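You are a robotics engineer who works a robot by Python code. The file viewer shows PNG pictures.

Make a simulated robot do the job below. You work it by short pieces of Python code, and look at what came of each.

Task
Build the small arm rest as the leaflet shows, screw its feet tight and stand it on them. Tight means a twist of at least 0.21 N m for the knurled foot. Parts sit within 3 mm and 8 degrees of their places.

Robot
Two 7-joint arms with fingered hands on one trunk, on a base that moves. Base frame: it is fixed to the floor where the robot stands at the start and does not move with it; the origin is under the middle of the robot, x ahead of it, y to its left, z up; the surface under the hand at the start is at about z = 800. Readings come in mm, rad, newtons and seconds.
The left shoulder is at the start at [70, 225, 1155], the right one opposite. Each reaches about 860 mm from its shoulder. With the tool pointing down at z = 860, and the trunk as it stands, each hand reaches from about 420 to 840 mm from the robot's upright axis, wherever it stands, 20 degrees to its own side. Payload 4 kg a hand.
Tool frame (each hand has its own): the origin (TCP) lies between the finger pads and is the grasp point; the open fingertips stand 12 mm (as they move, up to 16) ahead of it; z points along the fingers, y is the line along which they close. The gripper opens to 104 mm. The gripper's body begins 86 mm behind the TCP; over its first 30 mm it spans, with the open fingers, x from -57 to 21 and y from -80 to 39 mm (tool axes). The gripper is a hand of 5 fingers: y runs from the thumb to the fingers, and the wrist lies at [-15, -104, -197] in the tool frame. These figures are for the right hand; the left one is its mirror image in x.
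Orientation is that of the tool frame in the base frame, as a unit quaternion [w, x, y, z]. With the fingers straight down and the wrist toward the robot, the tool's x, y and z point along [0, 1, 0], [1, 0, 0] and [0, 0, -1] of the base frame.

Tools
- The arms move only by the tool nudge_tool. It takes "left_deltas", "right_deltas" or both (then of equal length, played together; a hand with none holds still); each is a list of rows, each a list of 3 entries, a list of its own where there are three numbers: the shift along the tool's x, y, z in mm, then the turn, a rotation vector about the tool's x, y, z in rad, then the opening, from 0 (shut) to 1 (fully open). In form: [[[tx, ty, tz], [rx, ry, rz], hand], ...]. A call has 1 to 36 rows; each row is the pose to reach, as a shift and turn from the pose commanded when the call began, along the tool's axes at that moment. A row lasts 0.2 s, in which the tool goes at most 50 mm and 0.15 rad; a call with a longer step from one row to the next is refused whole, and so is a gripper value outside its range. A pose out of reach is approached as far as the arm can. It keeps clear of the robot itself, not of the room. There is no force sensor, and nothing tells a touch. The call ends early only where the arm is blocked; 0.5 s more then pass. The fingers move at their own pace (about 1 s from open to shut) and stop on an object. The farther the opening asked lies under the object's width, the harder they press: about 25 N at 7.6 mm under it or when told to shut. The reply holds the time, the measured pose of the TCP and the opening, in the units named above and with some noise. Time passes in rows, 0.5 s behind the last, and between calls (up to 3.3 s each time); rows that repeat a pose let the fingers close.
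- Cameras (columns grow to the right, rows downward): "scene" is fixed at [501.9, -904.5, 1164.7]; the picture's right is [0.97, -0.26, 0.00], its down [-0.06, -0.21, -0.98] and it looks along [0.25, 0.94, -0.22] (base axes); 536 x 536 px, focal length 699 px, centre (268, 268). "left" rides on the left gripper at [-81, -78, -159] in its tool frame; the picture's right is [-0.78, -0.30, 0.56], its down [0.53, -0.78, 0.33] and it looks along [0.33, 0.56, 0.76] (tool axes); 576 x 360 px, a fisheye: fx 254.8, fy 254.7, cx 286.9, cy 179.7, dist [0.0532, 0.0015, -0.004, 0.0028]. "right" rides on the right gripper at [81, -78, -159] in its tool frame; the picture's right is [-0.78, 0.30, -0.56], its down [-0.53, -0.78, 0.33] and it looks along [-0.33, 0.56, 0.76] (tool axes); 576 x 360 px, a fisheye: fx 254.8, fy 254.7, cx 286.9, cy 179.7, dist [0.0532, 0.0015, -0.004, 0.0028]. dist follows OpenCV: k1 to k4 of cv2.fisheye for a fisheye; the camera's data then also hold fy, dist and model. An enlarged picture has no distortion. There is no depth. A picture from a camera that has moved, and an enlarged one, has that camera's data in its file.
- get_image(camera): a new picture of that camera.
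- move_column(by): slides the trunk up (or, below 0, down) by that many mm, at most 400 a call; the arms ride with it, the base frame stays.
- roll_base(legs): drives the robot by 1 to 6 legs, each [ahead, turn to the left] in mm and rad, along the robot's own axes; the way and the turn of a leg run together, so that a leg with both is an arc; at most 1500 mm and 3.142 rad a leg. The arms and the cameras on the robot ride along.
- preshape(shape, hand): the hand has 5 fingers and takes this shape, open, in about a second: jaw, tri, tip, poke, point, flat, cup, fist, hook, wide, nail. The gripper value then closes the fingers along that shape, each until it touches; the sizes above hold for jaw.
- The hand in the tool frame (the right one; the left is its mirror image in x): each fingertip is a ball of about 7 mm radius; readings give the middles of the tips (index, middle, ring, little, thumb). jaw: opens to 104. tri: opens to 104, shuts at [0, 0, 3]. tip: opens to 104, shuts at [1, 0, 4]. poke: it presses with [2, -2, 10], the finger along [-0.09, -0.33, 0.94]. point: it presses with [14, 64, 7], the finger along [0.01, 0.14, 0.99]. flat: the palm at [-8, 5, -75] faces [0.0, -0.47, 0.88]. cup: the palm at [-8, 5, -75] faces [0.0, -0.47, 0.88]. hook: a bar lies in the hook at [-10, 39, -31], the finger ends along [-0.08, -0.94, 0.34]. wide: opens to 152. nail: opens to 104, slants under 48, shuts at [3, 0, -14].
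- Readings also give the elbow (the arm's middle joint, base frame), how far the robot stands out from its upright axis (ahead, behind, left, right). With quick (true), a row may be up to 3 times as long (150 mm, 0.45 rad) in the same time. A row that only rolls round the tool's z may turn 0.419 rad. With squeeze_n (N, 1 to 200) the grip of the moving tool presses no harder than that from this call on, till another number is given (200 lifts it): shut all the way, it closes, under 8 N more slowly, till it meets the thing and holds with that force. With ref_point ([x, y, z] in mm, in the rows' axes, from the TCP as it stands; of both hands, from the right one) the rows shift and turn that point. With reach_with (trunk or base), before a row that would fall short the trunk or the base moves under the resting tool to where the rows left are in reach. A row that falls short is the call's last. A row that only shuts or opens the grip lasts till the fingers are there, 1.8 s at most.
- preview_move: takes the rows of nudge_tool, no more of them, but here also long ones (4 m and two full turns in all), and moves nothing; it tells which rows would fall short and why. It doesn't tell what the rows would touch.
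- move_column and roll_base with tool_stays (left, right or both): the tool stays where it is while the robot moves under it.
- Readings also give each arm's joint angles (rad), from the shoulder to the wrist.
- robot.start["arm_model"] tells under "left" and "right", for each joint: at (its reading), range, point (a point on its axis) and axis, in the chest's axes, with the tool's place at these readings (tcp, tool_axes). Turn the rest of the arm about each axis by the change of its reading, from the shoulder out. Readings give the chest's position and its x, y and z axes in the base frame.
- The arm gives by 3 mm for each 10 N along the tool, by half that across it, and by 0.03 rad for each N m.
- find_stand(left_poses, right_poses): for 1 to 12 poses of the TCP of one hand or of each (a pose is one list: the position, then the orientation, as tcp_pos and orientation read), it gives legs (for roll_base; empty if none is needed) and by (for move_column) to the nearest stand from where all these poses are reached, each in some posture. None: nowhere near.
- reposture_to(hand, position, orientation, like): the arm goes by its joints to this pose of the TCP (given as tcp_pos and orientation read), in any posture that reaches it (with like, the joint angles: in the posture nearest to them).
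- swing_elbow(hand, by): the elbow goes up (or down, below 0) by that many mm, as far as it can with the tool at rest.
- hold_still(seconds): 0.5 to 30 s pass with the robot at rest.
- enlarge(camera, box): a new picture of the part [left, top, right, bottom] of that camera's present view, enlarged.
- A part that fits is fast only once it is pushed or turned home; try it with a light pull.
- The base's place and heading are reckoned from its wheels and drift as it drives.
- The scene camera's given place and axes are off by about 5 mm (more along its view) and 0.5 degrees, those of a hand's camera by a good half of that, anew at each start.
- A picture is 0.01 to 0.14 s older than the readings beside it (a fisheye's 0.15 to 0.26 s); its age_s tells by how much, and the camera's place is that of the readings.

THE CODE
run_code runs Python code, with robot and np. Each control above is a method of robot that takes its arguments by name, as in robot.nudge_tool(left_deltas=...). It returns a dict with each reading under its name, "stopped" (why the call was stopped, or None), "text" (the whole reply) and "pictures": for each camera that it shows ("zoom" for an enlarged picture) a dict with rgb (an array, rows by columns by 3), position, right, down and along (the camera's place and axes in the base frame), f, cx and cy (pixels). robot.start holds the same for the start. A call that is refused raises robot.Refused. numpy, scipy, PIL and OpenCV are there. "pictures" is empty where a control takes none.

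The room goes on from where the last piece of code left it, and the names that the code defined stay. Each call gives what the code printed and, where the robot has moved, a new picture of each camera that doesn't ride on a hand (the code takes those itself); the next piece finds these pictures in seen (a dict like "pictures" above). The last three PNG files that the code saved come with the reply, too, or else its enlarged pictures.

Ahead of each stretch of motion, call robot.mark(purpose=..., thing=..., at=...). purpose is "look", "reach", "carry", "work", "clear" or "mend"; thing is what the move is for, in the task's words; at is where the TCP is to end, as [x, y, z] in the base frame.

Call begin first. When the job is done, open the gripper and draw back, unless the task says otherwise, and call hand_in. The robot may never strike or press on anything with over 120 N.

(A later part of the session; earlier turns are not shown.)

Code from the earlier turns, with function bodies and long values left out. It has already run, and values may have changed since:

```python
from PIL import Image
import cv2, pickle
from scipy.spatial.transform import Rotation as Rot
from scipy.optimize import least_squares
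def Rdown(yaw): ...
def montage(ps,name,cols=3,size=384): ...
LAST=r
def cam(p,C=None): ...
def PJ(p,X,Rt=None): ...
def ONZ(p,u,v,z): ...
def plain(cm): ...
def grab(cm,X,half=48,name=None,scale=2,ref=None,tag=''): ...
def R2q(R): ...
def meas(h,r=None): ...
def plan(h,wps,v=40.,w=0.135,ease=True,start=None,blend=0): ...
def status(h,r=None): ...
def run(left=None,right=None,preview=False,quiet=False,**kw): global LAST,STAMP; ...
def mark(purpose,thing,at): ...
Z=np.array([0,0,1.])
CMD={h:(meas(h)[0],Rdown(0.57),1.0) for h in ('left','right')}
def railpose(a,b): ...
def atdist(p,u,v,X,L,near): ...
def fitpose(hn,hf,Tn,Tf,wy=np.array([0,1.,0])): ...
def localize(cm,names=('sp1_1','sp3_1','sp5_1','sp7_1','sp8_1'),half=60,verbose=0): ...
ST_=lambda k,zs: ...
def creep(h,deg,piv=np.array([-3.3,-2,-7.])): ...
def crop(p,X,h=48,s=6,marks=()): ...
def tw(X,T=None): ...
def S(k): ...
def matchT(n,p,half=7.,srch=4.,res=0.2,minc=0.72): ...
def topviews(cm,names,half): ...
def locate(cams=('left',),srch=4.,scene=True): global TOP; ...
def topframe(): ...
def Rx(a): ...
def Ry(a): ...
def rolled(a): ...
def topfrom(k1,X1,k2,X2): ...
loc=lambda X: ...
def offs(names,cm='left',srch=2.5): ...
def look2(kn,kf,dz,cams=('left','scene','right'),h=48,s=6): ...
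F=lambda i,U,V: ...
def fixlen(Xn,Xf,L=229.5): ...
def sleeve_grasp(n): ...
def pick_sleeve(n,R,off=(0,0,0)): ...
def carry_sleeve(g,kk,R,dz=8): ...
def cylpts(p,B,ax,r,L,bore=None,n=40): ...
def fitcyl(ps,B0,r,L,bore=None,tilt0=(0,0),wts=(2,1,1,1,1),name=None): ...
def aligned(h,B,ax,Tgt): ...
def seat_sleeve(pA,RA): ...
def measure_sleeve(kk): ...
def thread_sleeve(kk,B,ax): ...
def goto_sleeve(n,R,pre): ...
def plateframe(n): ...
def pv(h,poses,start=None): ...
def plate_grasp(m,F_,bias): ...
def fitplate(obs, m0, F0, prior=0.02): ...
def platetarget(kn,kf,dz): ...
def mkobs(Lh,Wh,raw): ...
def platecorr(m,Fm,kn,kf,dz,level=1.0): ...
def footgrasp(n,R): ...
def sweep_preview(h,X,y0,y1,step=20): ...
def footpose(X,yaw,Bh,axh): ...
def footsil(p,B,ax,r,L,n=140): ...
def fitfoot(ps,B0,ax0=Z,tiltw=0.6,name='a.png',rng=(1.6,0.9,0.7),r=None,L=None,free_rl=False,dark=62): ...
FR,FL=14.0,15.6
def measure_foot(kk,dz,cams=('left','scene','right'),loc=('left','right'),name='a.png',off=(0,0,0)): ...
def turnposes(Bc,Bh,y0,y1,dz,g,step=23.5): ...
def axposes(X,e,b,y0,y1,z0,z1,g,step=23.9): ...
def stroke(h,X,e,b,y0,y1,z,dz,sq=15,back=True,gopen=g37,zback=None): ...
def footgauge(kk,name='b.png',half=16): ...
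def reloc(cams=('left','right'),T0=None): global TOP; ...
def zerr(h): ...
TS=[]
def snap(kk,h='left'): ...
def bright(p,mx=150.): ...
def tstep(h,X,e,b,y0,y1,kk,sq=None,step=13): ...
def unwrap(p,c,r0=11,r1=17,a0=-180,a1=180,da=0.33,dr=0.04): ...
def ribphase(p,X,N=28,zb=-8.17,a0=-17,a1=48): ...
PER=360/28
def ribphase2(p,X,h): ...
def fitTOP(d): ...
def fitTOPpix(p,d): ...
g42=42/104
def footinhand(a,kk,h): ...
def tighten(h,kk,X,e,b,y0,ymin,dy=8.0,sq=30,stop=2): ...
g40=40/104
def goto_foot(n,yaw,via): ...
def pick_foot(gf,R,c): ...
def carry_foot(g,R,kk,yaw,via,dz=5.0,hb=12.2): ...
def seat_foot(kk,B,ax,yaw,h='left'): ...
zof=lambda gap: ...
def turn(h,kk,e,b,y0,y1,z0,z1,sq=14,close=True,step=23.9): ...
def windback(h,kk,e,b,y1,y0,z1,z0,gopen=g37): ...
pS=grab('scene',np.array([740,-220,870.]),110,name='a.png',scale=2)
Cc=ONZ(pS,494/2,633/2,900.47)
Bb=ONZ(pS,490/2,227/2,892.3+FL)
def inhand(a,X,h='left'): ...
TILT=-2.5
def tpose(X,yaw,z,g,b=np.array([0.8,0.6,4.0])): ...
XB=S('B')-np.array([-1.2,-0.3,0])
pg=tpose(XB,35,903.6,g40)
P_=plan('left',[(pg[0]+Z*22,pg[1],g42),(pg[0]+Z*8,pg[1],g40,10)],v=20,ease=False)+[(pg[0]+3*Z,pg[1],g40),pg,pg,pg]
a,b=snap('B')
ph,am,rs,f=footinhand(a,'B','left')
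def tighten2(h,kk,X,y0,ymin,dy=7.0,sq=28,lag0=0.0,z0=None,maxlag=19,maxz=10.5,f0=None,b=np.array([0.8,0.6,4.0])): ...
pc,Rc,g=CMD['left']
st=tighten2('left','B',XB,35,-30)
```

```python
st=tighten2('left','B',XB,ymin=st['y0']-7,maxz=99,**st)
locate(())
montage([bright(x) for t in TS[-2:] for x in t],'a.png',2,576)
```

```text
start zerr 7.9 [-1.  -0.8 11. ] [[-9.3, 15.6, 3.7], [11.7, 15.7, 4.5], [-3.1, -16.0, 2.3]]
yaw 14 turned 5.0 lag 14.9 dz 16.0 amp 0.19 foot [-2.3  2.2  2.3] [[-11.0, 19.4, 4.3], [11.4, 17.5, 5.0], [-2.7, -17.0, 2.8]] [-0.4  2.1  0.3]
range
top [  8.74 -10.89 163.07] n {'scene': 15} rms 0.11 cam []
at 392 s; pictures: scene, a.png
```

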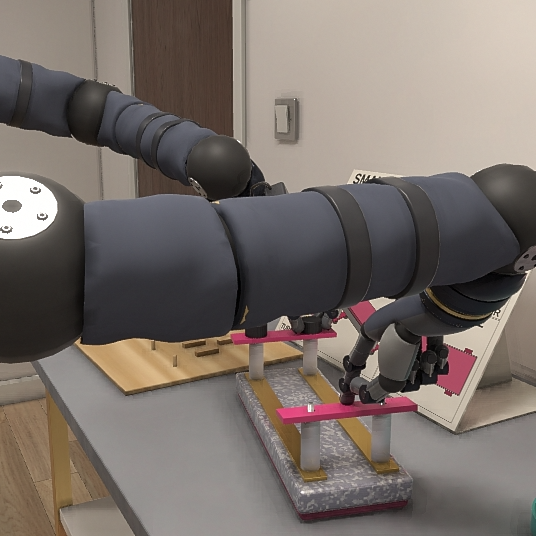

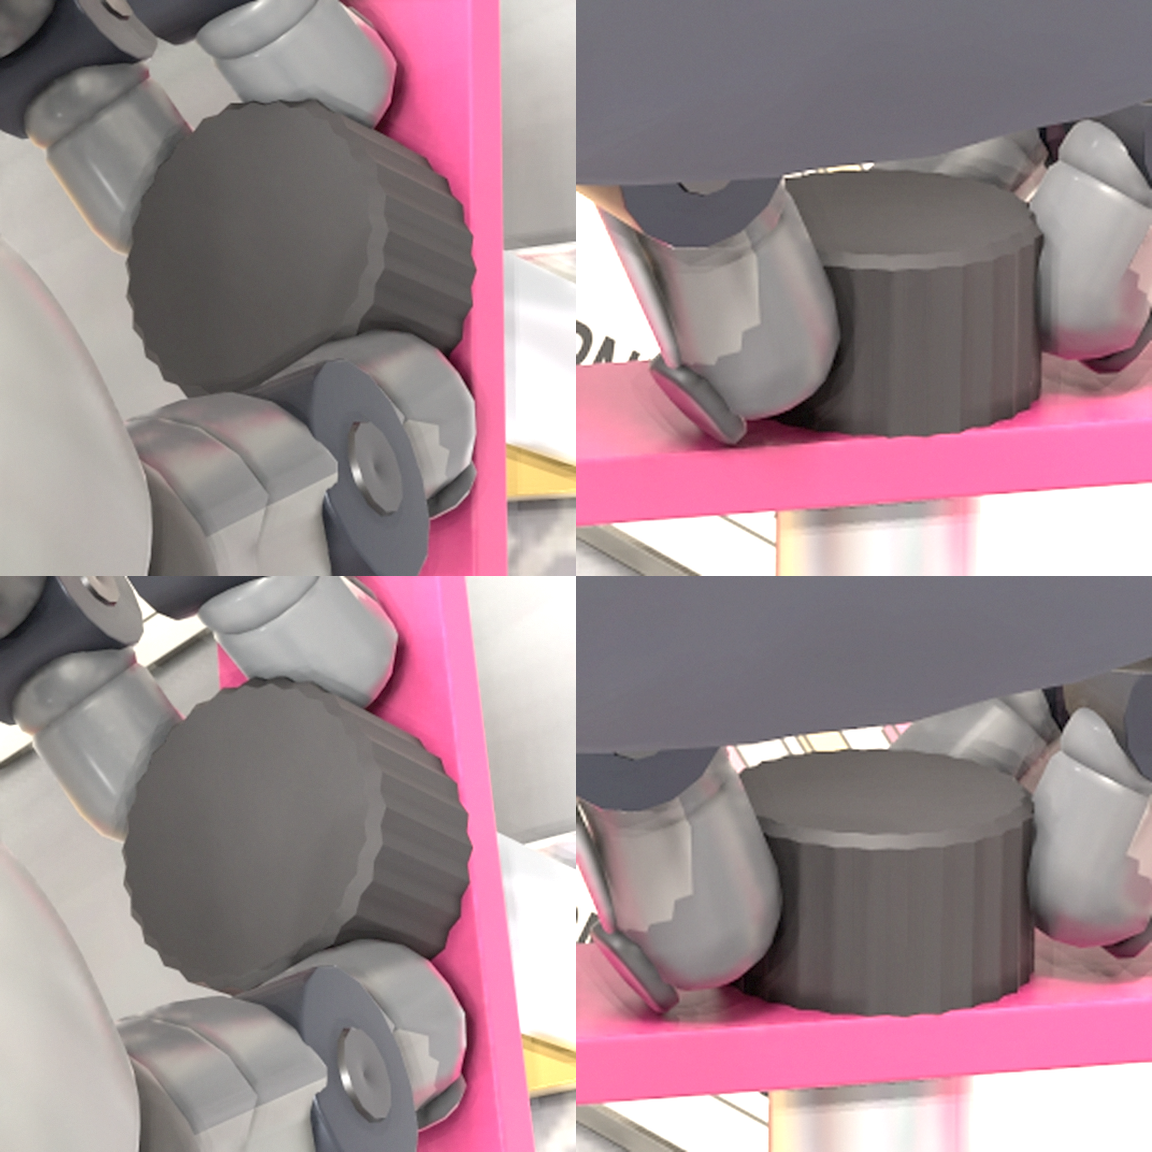

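```python
LB0=np.array([790,156,803.]); LB1=np.array([892,-244,803.]); lu=(LB1-LB0)/np.linalg.norm(LB1-LB0); lh=np.cross(Z,lu); lh*=np.sign(lh[0])
lv=lh*147+Z*267; lv/=np.linalg.norm(lv); ln=np.cross(lu,lv)
def bgviews(h):
    ref=plain(h); out=[]
    for s_,t_ in [(60,60),(200,60),(340,60),(60,200),(200,200),(340,200)]:
        X=LB0+lu*s_+lv*t_; u,v=PJ(ref,X)
        if 30<u<546 and 25<v<335:
            b=[int(u)-24,int(v)-24,int(u)+24,int(v)+24]; out.append(b)
    return out
def shoot(h,boxes):
    ref=plain(h); o=[]
    for b in boxes:
        p=robot.enlarge(camera=h,box=b)['pictures']['zoom']; o.append(p)
    return ref,o
def springback(A_,B_,h):
    # A_,B_: (plain,[zooms]) before / after, same boxes; motion of the camera from the static leaflet
    o0=np.array(A_[0]['position'],float); D=[];Dn=[];XX=[]
    for pa,pb in zip(A_[1],B_[1]):
        ga,gb=[cv2.cvtColor(p['rgb'],cv2.COLOR_RGB2GRAY) for p in (pa,pb)]
        pts=cv2.goodFeaturesToTrack(ga,80,0.03,18,blockSize=9)
        if pts is None: continue
        q,ok,er=cv2.calcOpticalFlowPyrLK(ga,gb,pts,None,winSize=(41,41),maxLevel=4)
        back,ok2,_=cv2.calcOpticalFlowPyrLK(gb,ga,q,None,winSize=(41,41),maxLevel=4)
        Rm_=np.array([pa['right'],pa['down'],pa['along']],float)
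        for (u,v),(u2,v2),k,bk in zip(pts[:,0],q[:,0],ok[:,0],back[:,0]):
            if not k or np.hypot(bk[0]-u,bk[1]-v)>0.3 or ga[max(0,int(v)-15):int(v)+15,max(0,int(u)-15):int(u)+15].mean()<100: continue
            d=Rm_.T@np.array([(u-pa['cx'])/pa['f'],(v-pa['cy'])/pa['f'],1]); d2=Rm_.T@np.array([(u2-pa['cx'])/pa['f'],(v2-pa['cy'])/pa['f'],1])
            X=o0+d*((LB0-o0)@ln)/(d@ln); s_,t_=(X-LB0)@lu,(X-LB0)@lv
            if 3<s_<410 and 3<t_<300: XX.append(X); Dn.append(d2/np.linalg.norm(d2))
    XX=np.array(XX);Dn=np.array(Dn)
    def res(x):
        d=XX-(o0+x[:3]); d/=np.linalg.norm(d,axis=1)[:,None]; return ((Rot.from_rotvec(x[3:]*1e-3).inv().apply(d)-Dn)*1e3).ravel()
    s=least_squares(res,np.zeros(6),loss='soft_l1',f_scale=0.1); J=s.jac; sd=np.sqrt(np.diag(np.linalg.inv(J.T@J)))*np.median(np.abs(s.fun))*1.5
    print('n',len(XX),'cam shift',np.round(s.x[:3],2),'rot mrad',np.round(s.x[3:],1),'sd',np.round(sd[3:],2),'res',np.round(np.median(np.abs(s.fun)),3))
    return s.x
bx_=bgviews('left'); print(bx_)
A_=shoot('left',bx_); zA=zerr('left')
pc,Rc,g=CMD['left']
mark('clear','knurled foot',pc+Z*28)
run(left=[(pc,Rc,g40)]*3,squeeze_n=10)
B_=shoot('left',bx_); print('reading before/after',zA,zerr('left'))
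x=springback(A_,B_,'left'); print('torque',-x[5]*1e-3/0.03)
montage([p['rgb'] for p in A_[1]],'a.png',3,384)
```

```text
[[165, 197, 213, 245], [232, 145, 280, 193], [328, 75, 376, 123], [94, 131, 142, 179], [152, 59, 200, 107]]
left tcp [ 764.6 -105.7  905.2] err [-0.73  0.85  1.6 ] rot err mrad [2.96 1.24 3.91] grip 41.1 elbow [524.2, 154.4, 1154.4] chest z 1231.7 t 394.7
reading before/after 11.098623923512521 3.9066553817221816
n 72 cam shift [-1.15 -0.56  2.27] rot mrad [-1.7  0.  -7. ] sd [0.05 0.14 0.05] res 0.022
torque 0.2327313667839138
at 395 s; pictures: scene, a.png
```

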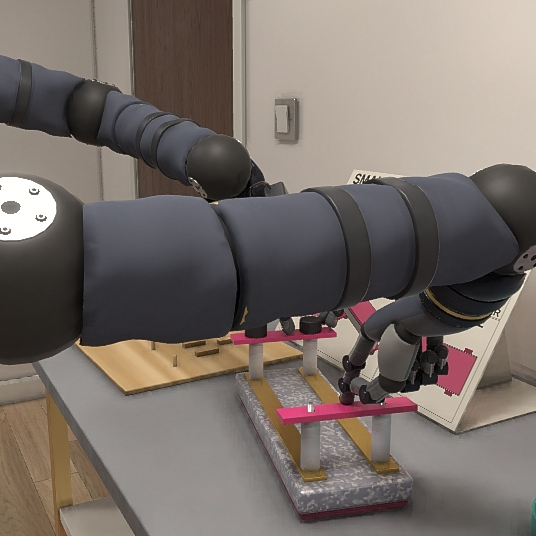

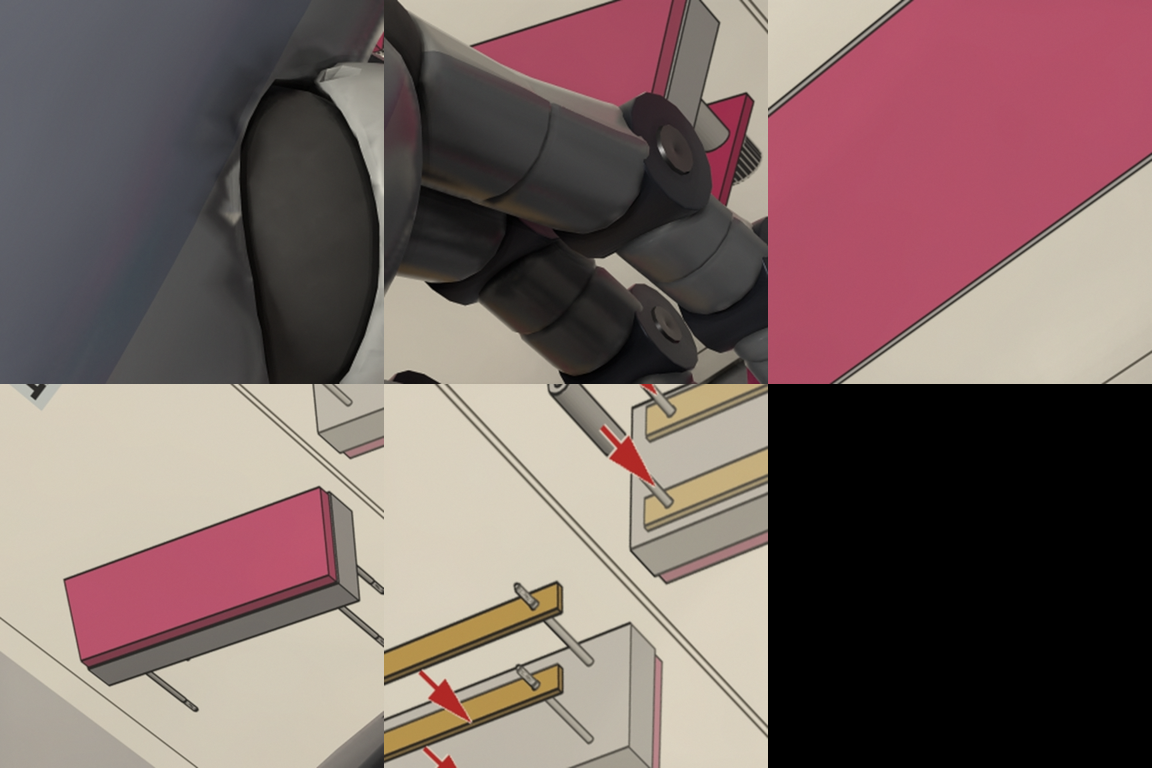

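```python
reloc()
a,b=snap('B'); ph,am,rs,f=footinhand(a,'B','left'); print(f)
pc,Rc,g=CMD['left']
d=Rc[:,:2]@(f[:2]-np.array([0.0,-0.6])); d[2]=0; d=np.clip(d,-1.5,1.5); print(d)
XB=XB+d
pg=tpose(XB,14,903.5,g40)
mark('work','knurled foot',pg[0])
run(left=[pg]+[(pg[0],pg[1],0.0)]*3,squeeze_n=36)
st=tighten2('left','B',XB,14,-28,sq=36,z0=3.0,maxz=11.5,maxlag=22)
locate(())
montage([bright(x) for t in TS[-2:] for x in t],'a.png',2,576)
```

```text
top [  8.61 -10.88 164.08] n {'scene': 15} rms 0.13 cam []
top [  8.62 -10.88 164.07] n {'scene': 15, 'left': 26, 'right': 45} rms 0.43 cam [-0.92  0.12  1.8  -0.64  0.98  1.21 -1.22  0.42 -0.03 -0.59  1.34  0.4 ]
[-0.99  0.46 12.15]
[ 1.26 -0.71  0.  ]
left tcp [ 764.7 -106.8  905.6] err [-1.89  0.45  2.1 ] rot err mrad [1.38 2.47 3.88] grip 14.4 elbow [524.8, 154.7, 1158.0] chest z 1231.7 t 396.8
start zerr 3.9 [ 0.7  0.7 12.6] [[-10.4, 20.3, 5.7], [8.7, 22.2, 5.1], [0.7, -17.4, 4.7]]
yaw 7 turned -0.3 lag 7.3 dz -4.9 amp 0.05 foot [ 3.9 -5.7 -3.1] [[-8.9, 13.6, 4.0], [9.0, 19.4, 4.0], [-2.0, -7.5, 3.6]] [-0.6 -1.5  1.7]
creep
top [ 10.17  -9.3  154.84] n {'scene': 15} rms 0.16 cam []
at 399 s; pictures: scene, a.png
```

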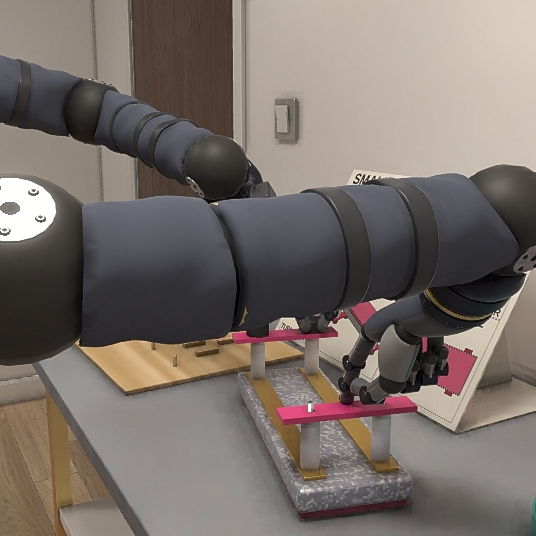

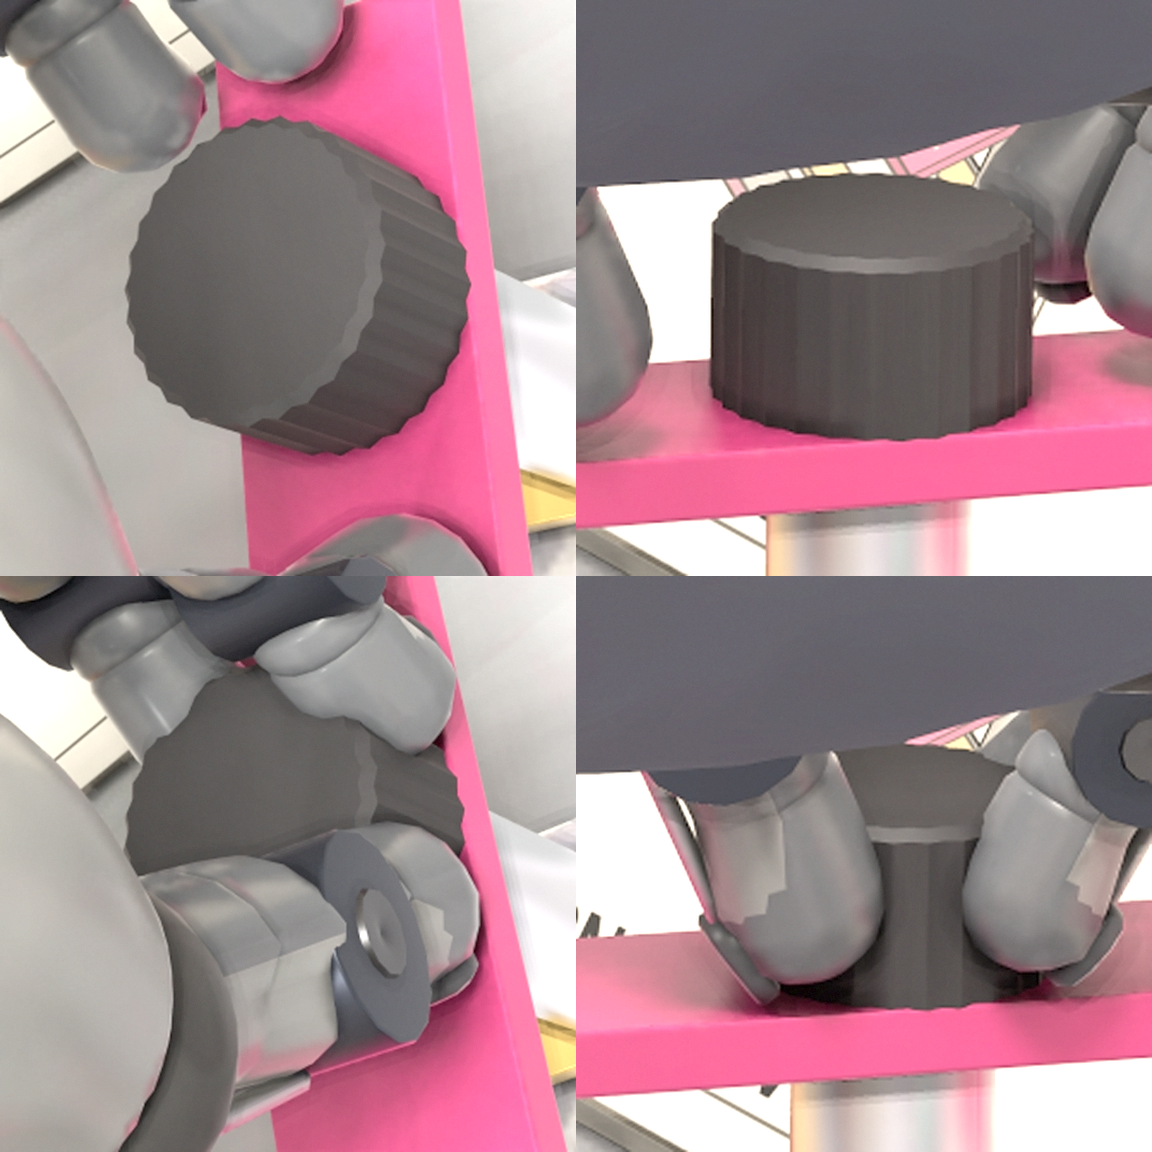

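```python
pc,Rc,g=CMD['left']
mark('mend','knurled foot',pc)
run(left=[(pc,Rc,48/104)]*2,squeeze_n=14)
print(LAST['left_fingertips'])
reloc()
a,b=snap('B'); montage([bright(a),bright(b)],'a.png',2,576)
print({k:np.round(S(k),1) for k in 'ABCD'},footinhand(a,'B','left'))
```

```text
left tcp [ 765.5 -106.3  904.6] err [-0.98  0.88  1.1 ] rot err mrad [-1.39  2.48 -0.53] grip 47.8 elbow [521.2, 170.2, 1158.4] chest z 1232.2 t 400.2
[[-9.2, 31.1, 4.0], [8.8, 31.0, 3.6], [24.7, -7.6, -55.6], [37.5, -7.8, -61.3], [-0.2, -31.3, 2.7]]
top [ 11.    -7.82 152.67] n {'scene': 15} rms 0.14 cam []
top [ 11.    -7.8  152.89] n {'scene': 16, 'left': 19, 'right': 47} rms 0.41 cam [ 0.47 -0.25  0.5  -0.94 -0.73  0.16 -1.65 -0.21 -0.19  0.65  1.29 -1.59]
{'A': array([ 699.9, -102.1,  900.5]), 'B': array([ 769.6, -103.8,  900.5]), 'C': array([ 694.4, -331.5,  900.5]), 'D': array([ 764.2, -332.9,  900.5])} (np.float64(5.918310510947959), np.float64(0.18814277565202325), np.float64(0.01725539927487127), array([ 1.85,  3.04, 10.73]))
at 400 s; pictures: scene, a.png
```

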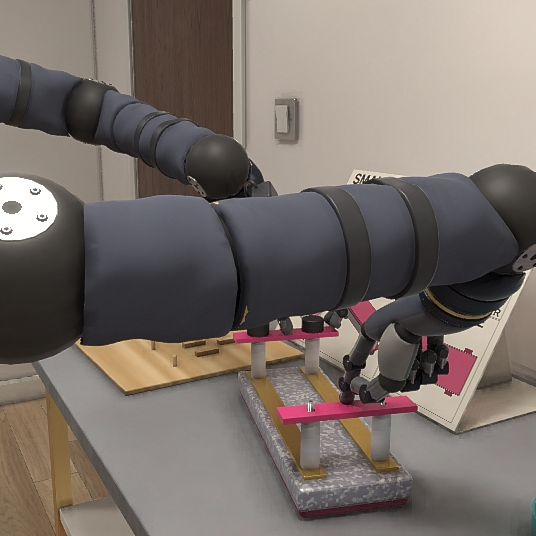

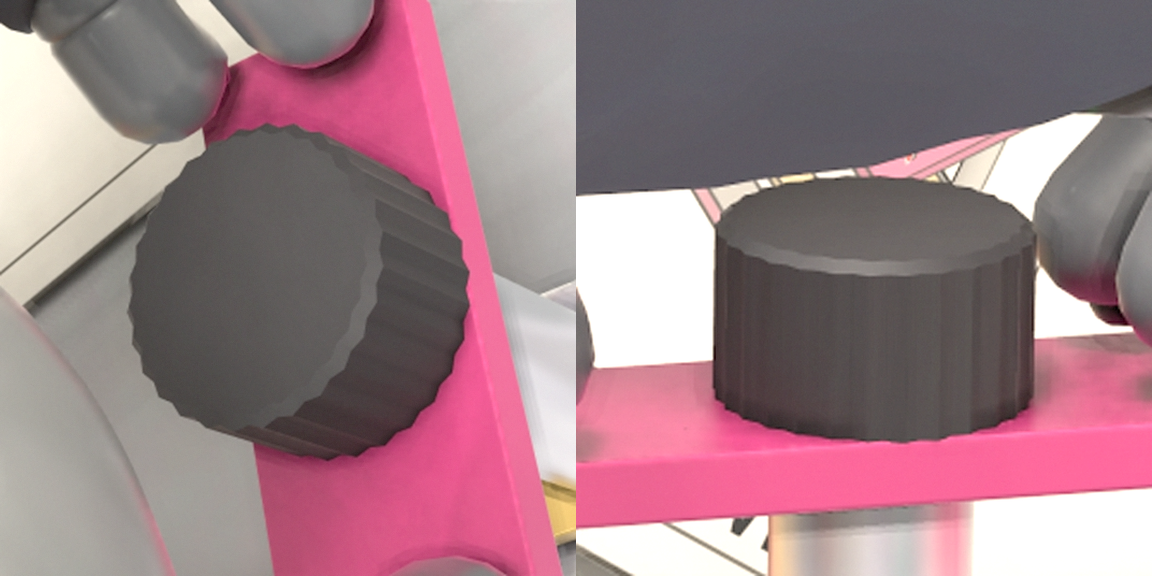

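```python
XB=S('B')-np.array([-1.2,-0.3,0])
pg=tpose(XB,24,903.4,g40); pc,Rc,g=CMD['left']
mark('work','knurled foot',pg[0])
mid=tpose((XB+pc)/2,15.5,903.8,44/104)
run(left=[mid,pg,pg,pg])
a,b=snap('B'); ph,am,rs,f=footinhand(a,'B','left'); print(ph,f)
pc,Rc,g=CMD['left']
d=Rc[:,:2]@(f[:2]-np.array([-0.6,-0.7])); d[2]=0; d=np.clip(d,-1.5,1.5)*0.7; print(d)
XB=XB+d; pg=tpose(XB,24,903.4,g40)
run(left=[pg,(pg[0],pg[1],0.0)],squeeze_n=16,quiet=True)
run(left=[(pg[0],pg[1],0.0)]*3,squeeze_n=28)
a,b=snap('B'); print(footinhand(a,'B','left'),LAST['left_fingertips'])
montage([bright(x) for t in TS[-2:] for x in t],'a.png',2,576)
```

```text
left tcp [ 770.6 -104.   904.3] err [0.17 0.59 0.9 ] rot err mrad [-4.01  2.29  1.37] grip 38.2 elbow [529.1, 136.5, 1153.2] chest z 1234.6 t 401.3
5.9213982863529395 [-0.06 -0.11 10.87]
[0.22 0.52 0.  ]
left tcp [ 770.4 -107.4  905.8] err [-0.25 -3.32  2.4 ] rot err mrad [-10.52  -0.53  -4.32] grip 3.7 elbow [528.6, 139.5, 1153.9] chest z 1236.3 t 404.0
(np.float64(6.746010212152489), np.float64(0.19715120657351615), np.float64(0.02185858475111066), array([ 5.08, -1.31, 10.5 ])) [[-9.3, 6.6, 4.4], [10.1, 19.5, 4.5], [25.5, -7.6, -57.5], [36.2, -7.7, -64.4], [4.4, -14.2, 4.5]]
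at 404 s; pictures: scene, a.png
```

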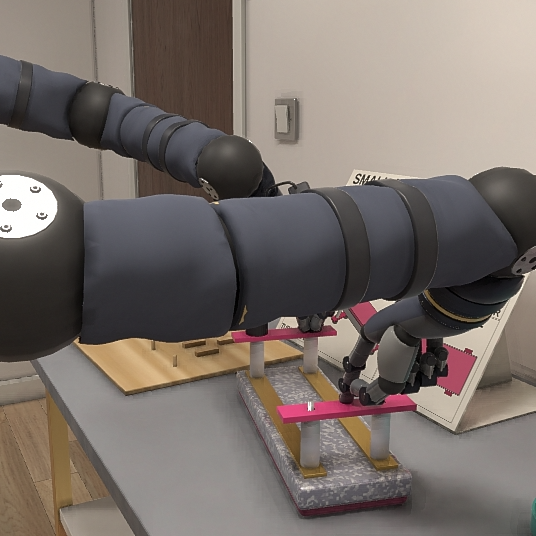

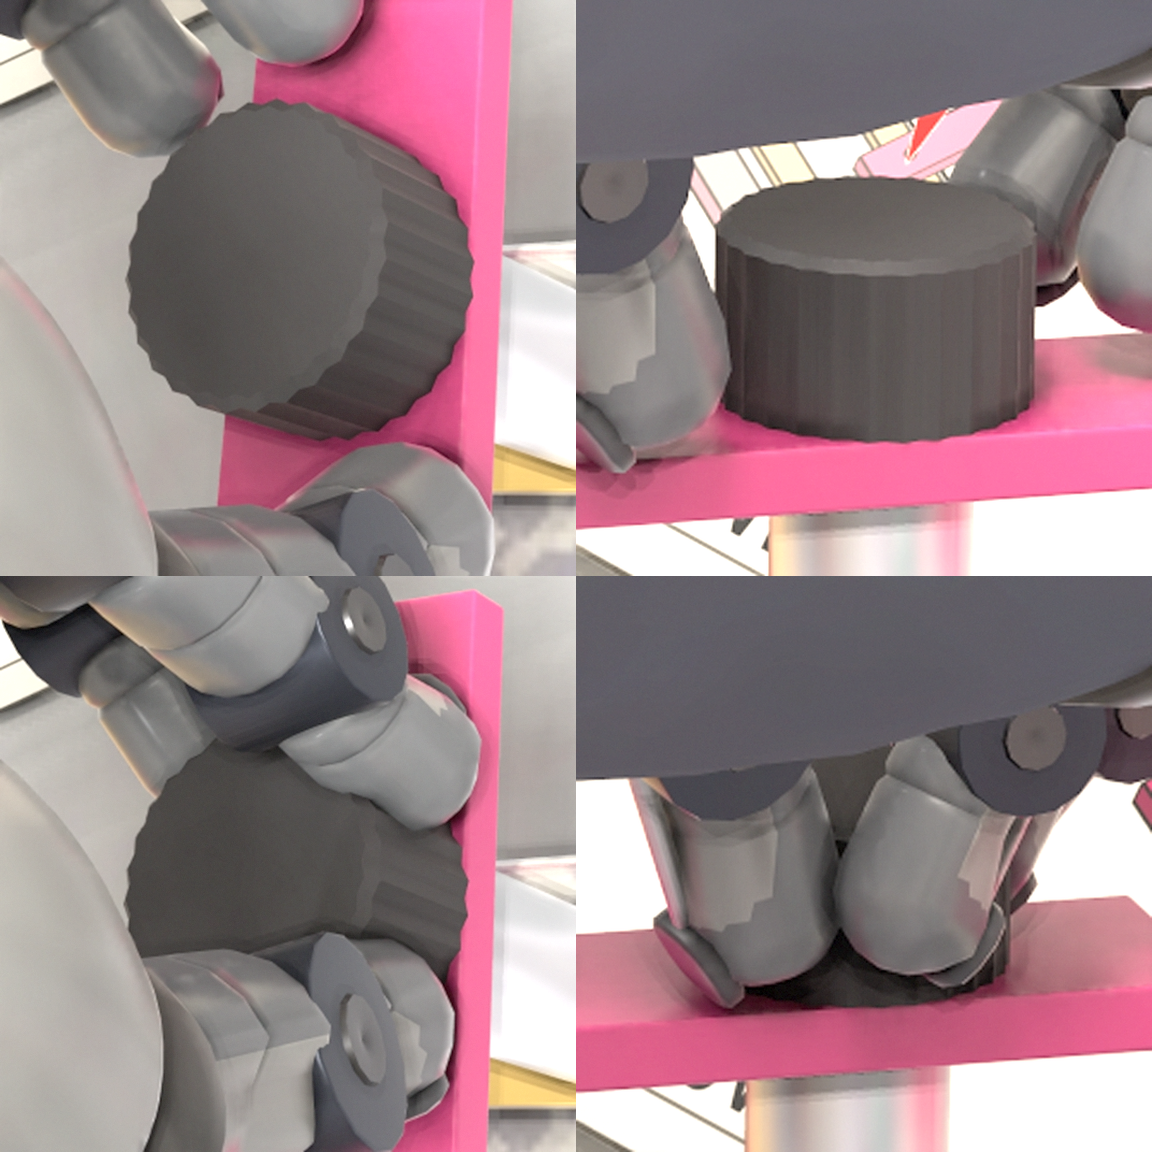

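```python
pc,Rc,g=CMD['left']
mark('mend','knurled foot',pc)
run(left=[(pc,Rc,50/104)]*2,squeeze_n=14)
print(LAST['left_fingertips'])
locate((),srch=9)
pl=plain('left'); Image.fromarray(pl['rgb']).resize((1152,720),Image.LANCZOS).save('l.png')
print({k:np.round(S(k),1) for k in 'ABCD'})
```

```text
left tcp [ 766.4 -115.5  907.1] err [ -4.25 -11.42   3.7 ] rot err mrad [-13.94   4.65 -30.43] grip 59.1 elbow [528.9, 139.2, 1151.9] chest z 1236.4 t 406.1
[[-8.0, 24.5, 2.7], [8.5, 51.9, 2.9], [25.2, -6.9, -55.8], [36.3, -7.7, -61.7], [-0.3, -32.9, 3.0]]
top [ 11.    -7.8  152.89] n {'scene': 0} rms 0.0 cam []
{'A': array([ 699.9, -102.1,  900.5]), 'B': array([ 769.6, -103.8,  900.5]), 'C': array([ 694.4, -331.5,  900.5]), 'D': array([ 764.2, -332.9,  900.5])}
at 407 s; pictures: scene, l.png
```

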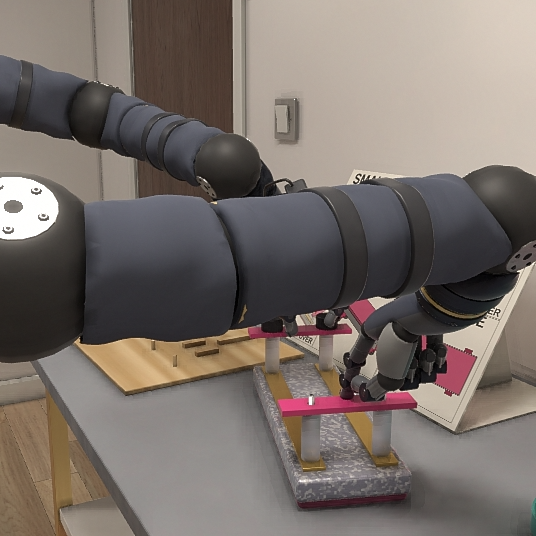

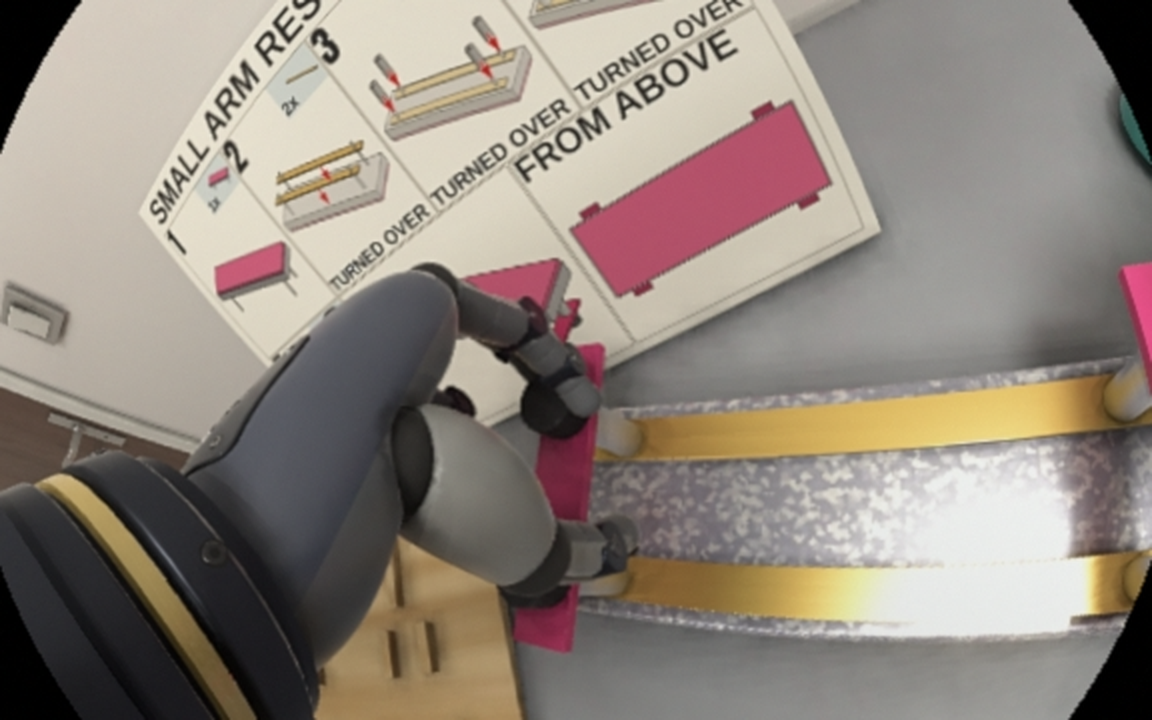

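```python
print(LAST['text'])
pS=grab('scene',np.array([750,-200,870.]),110,name='a.png',scale=2)
pR_=grab('right',np.array([770,-95,905.]),40,name='r.png',scale=2)
pL=grab('left',np.array([785,-95,905.]),60,name='b.png',scale=2)
```

```text
time_s: 406.1
left_tcp_pos: [766.4, -115.5, 907.1]
left_orientation: [0.014, 0.557, 0.83, 0.011]
left_grip_width: 59.1
left_shape: tri
left_fingertips: [[-8.0, 24.5, 2.7], [8.5, 51.9, 2.9], [25.2, -6.9, -55.8], [36.3, -7.7, -61.7], [-0.3, -32.9, 3.0]]
left_joint angles: [1.314, 0.264, -1.634, 1.449, 0.653, -1.452, 1.693]
left_elbow: [528.9, 139.2, 1151.9]
right_tcp_pos: [753.2, -381.8, 892.3]
right_orientation: [0.002, -0.033, 0.999, 0.004]
right_grip_width: 0.1
right_shape: point
right_fingertips: [[11.0, 70.3, -4.2], [-10.3, -6.5, -57.0], [-25.0, -9.5, -63.4], [-36.9, -9.8, -67.3], [17.9, 30.1, -26.7]]
right_joint angles: [0.969, 0.538, -0.763, 0.979, 1.539, -1.522, -1.419]
right_elbow: [470.0, -539.1, 1084.5]
left joints allow a turn about the tool's z of: [2.618, -1.396]
trunk travel left (down, up): [-730.0, 210.0]
robot x, y, heading: [146.7, -157.1, 0.01]
stands out: [685.0, 270.0, 356.0, 460.0]
chest position: [148.2, -158.4, 1236.4]
chest axes: [[1.0, 0.0091, 0.0008], [-0.0091, 1.0, 0.0004], [-0.0008, -0.0004, 1.0]]
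at 407 s; pictures: a.png, r.png, b.png
```

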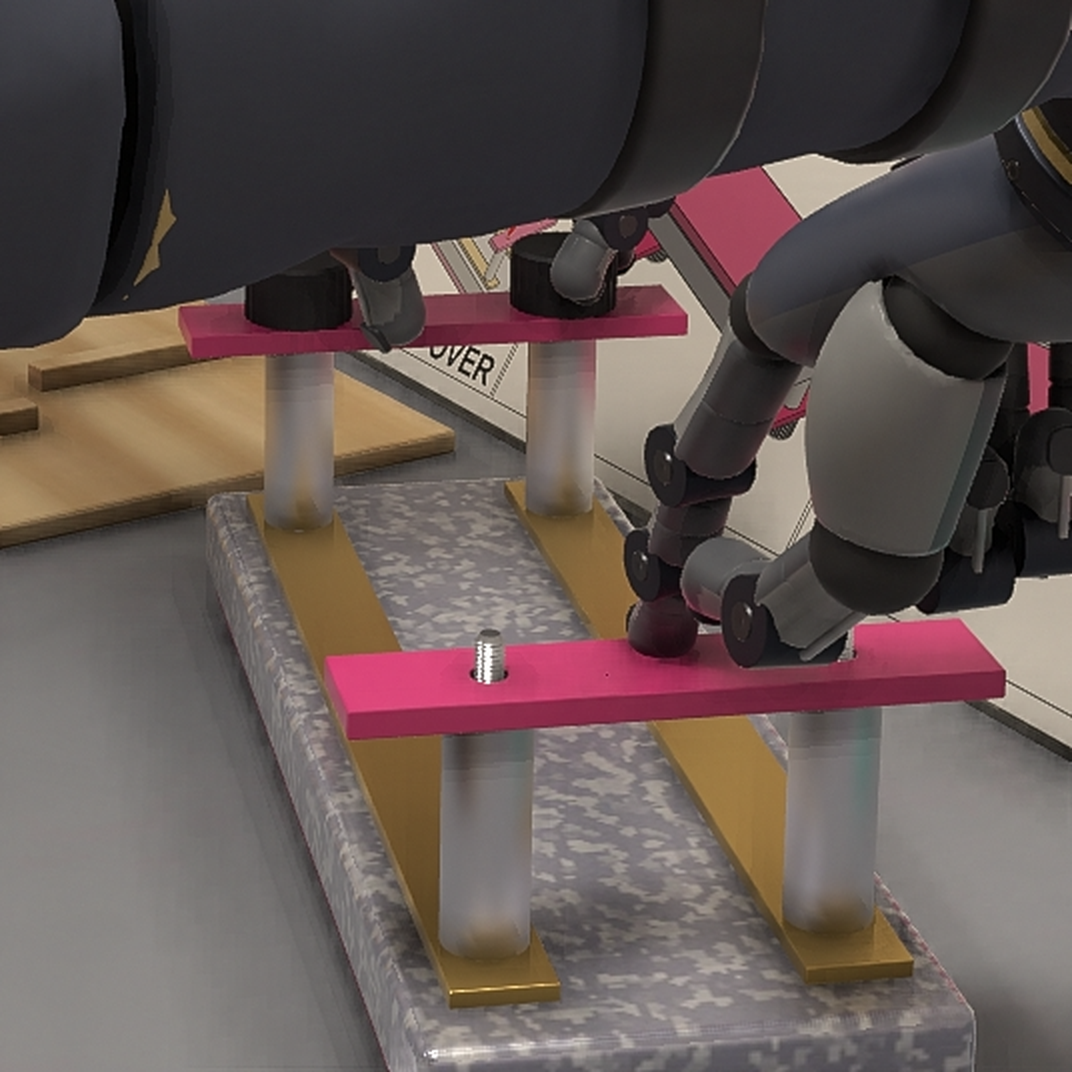

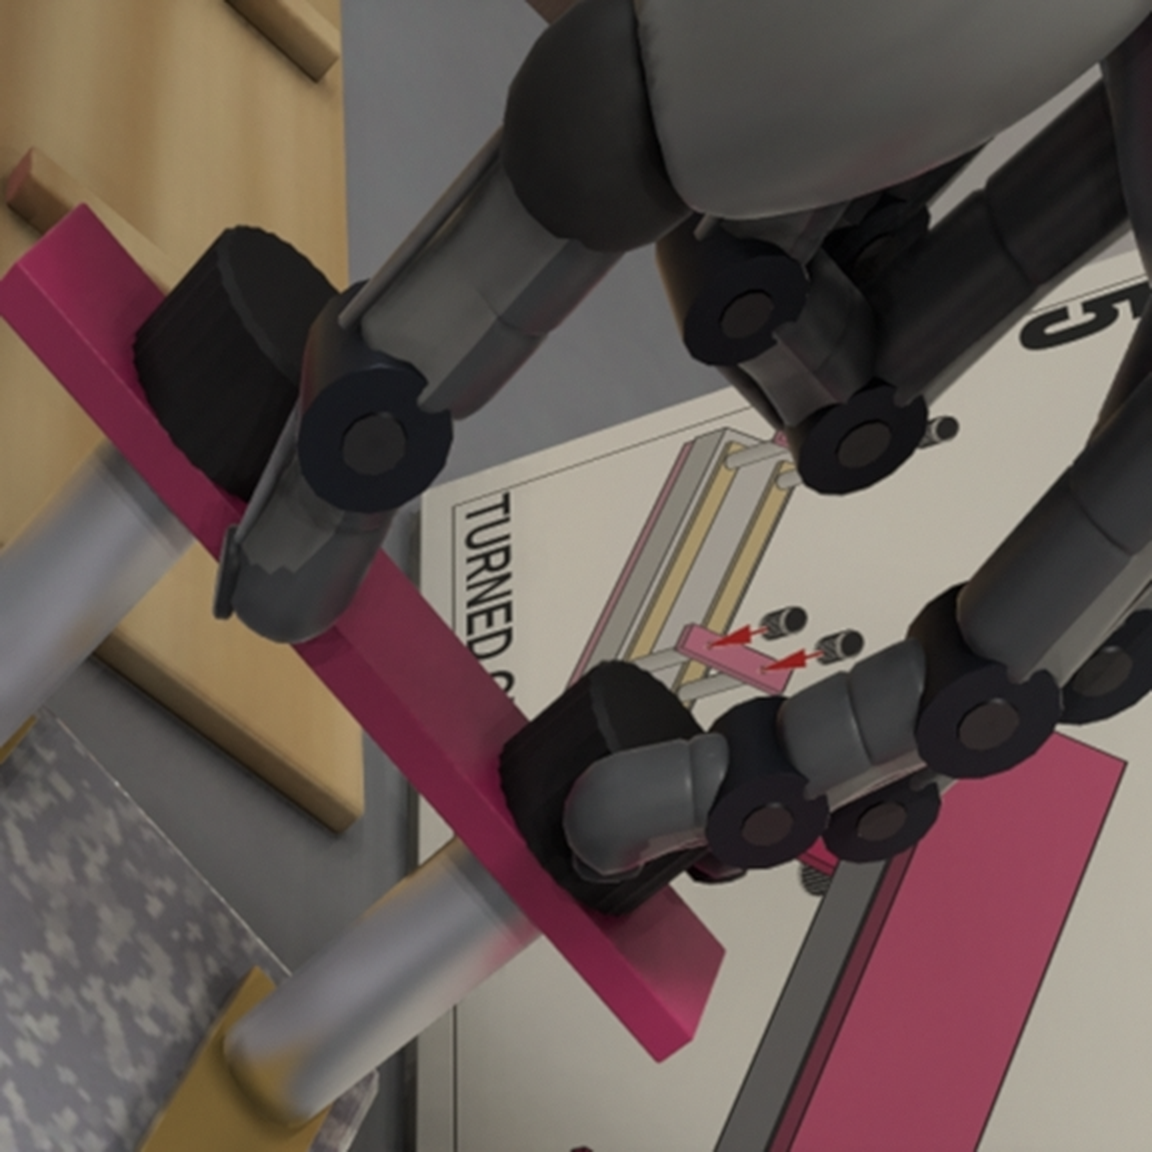

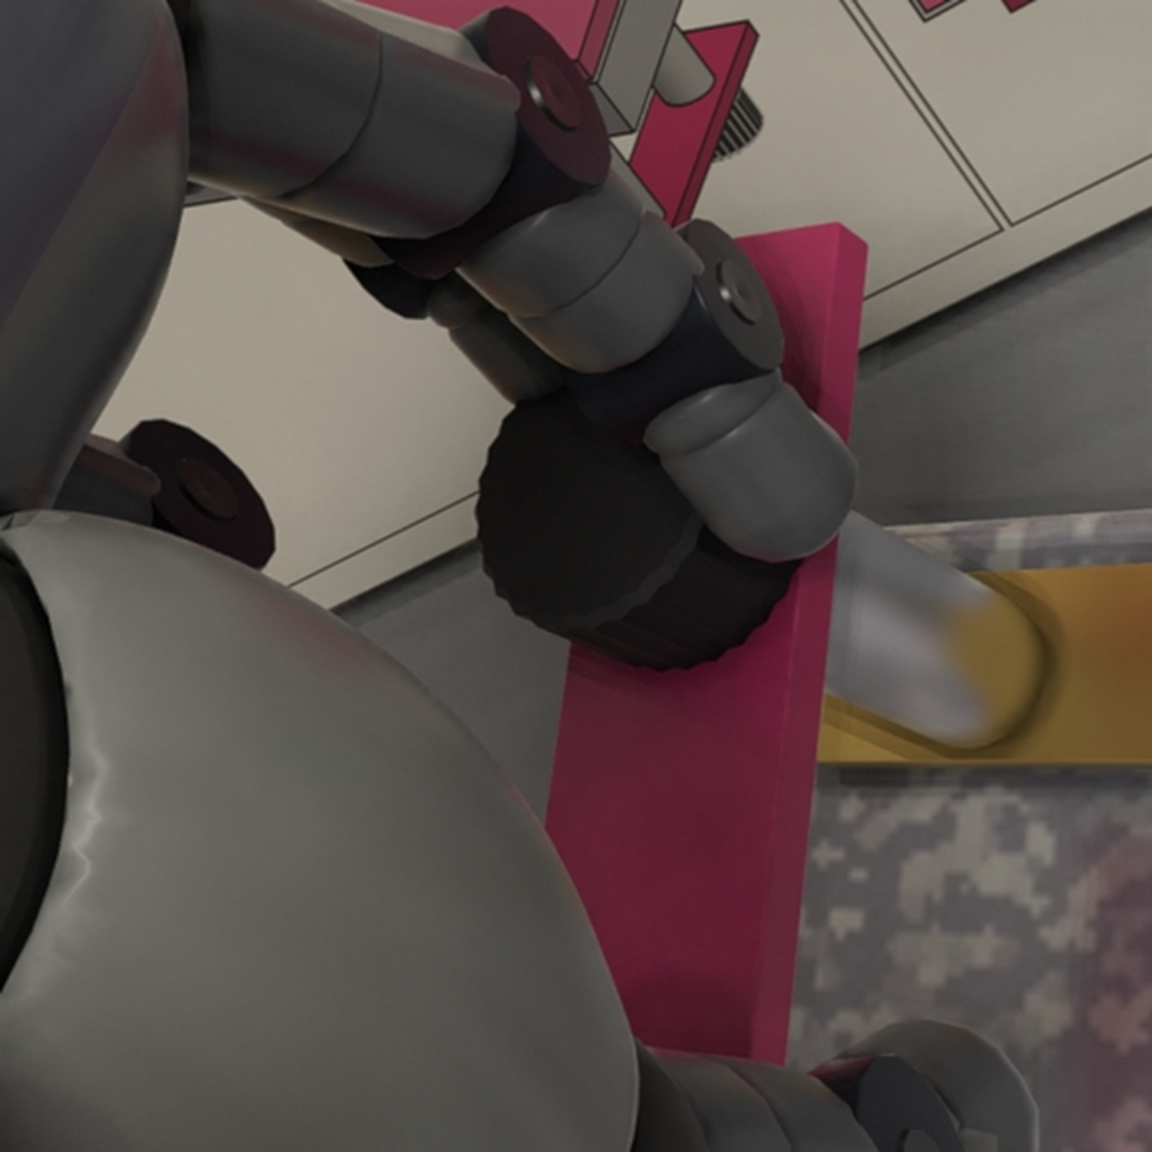

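```python
pc,Rc,g=CMD['left']
dx=np.array([0.05,-1,0])
run(left=[(pc+dx*7,Rc,0.6),(pc+dx*14+Z*1,Rc,0.7),(pc+dx*20+Z*4,Rc,0.7),(pc+dx*24+Z*14,Rc,0.7),(pc+dx*24+Z*26,Rc,0.7),(pc+dx*24+Z*26,Rc,0.7),(pc+dx*24+Z*26,Rc,0.7)])
print(LAST['left_fingertips'],LAST['right_fingertips'][0]); status('right')
pS=grab('scene',np.array([750,-200,870.]),110,name='a.png',scale=2)
```

```text
left tcp [ 770.8 -127.7  931.8] err [-1.05  0.38  2.4 ] rot err mrad [-1.18  2.9  -1.33] grip 74.1 elbow [536.8, 118.1, 1165.0] chest z 1234.6 t 409.4
[[-9.3, 44.2, 4.5], [8.4, 44.4, 3.7], [25.2, -6.9, -55.8], [36.3, -8.3, -62.4], [0.4, -44.8, 3.7]] [13.8, 62.1, 1.0]
right tcp [ 752.3 -386.7  889.8] err [-0.28  1.41 -0.1 ] rot err mrad [-4.08  1.82 -1.23] grip 0.1 elbow [470.6, -538.3, 1082.9] chest z 1234.6 t 409.4
at 409 s; pictures: scene, a.png
```

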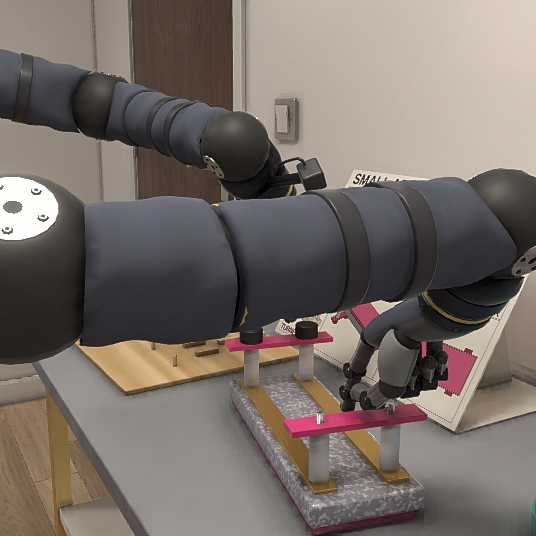

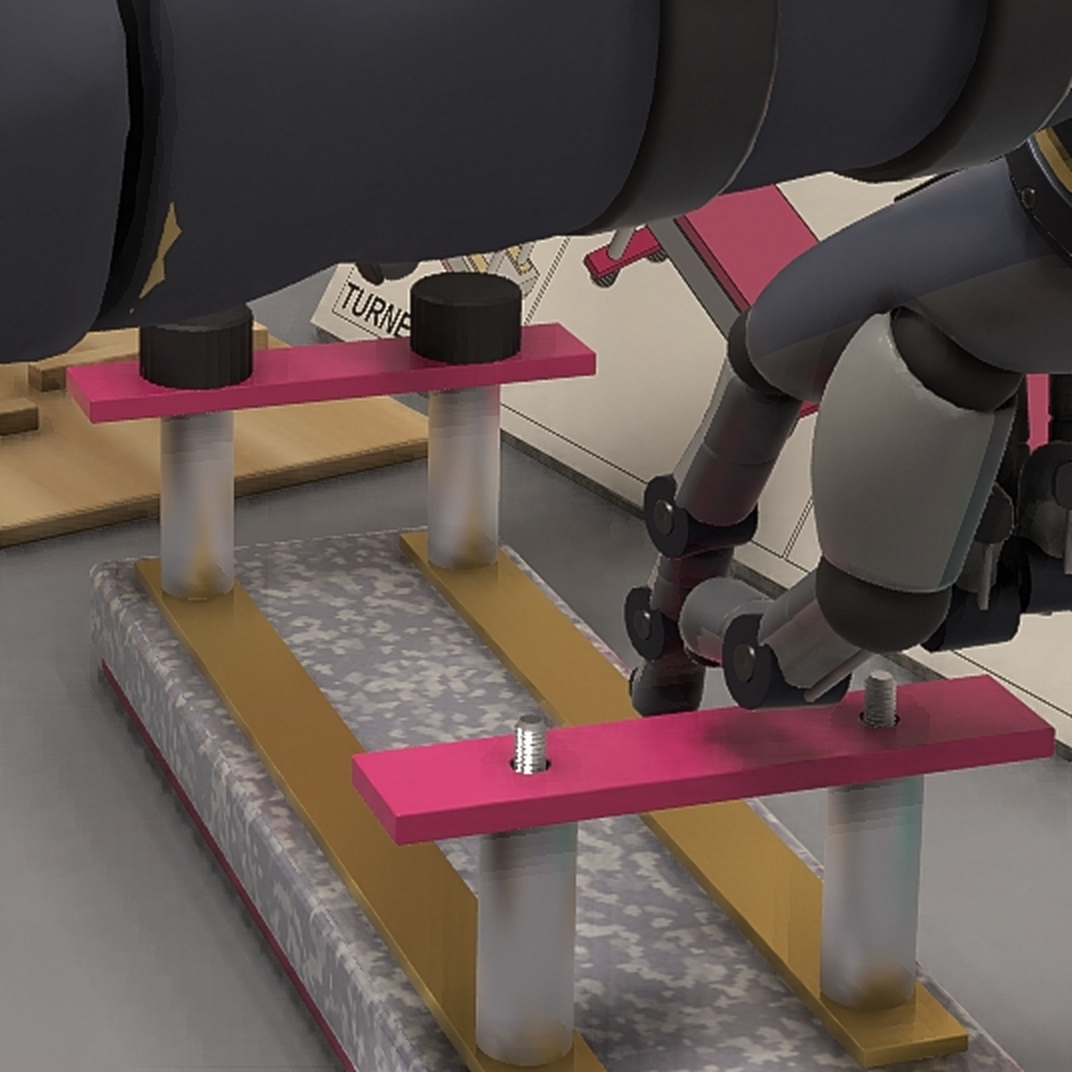

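```python
TOP=fitTOPpix(pS,{'C':(530,719),'D':(880,676)}); reloc()
print({k:np.round(S(k),1) for k in 'ABCD'},topframe()[2])
pa=grab('left',S('B'),32); print(ribphase(pa,S('B')), np.degrees(TOP[2]))
print('before: phase 5.92 at top angle',np.degrees(0.1529))
pl=plain('left'); Image.fromarray(pl['rgb']).resize((1152,720),Image.LANCZOS).save('l.png')
pr=plain('right'); Image.fromarray(pr['rgb']).resize((1152,720),Image.LANCZOS).save('r.png')
```

```text
[-0.08  0.07  0.08 -0.09]
top [  3.79 -31.19 217.57] n {'scene': 15} rms 0.17 cam []
top [  3.79 -31.19 217.71] n {'scene': 16, 'left': 24, 'right': 39} rms 0.45 cam [-0.69  0.12 -1.29 -0.49  1.1   0.26 -1.76  0.45 -0.08  1.88  1.62 -0.12]
{'A': array([ 685.3, -127.8,  900.5]), 'B': array([ 754.9, -125.1,  900.5]), 'C': array([ 694.6, -357.1,  900.5]), 'D': array([ 764.4, -354. ,  900.5])} 2.3498333679024057
(np.float64(10.658137650895315), np.float64(0.1862883205181765), np.float64(0.016851910520648355), np.float64(-103.88299536975768), array([ 0.07,  0.22, -8.17])) 12.473690067848398
before: phase 5.92 at top angle 8.760524687550287
at 409 s; pictures: l.png, r.png
```

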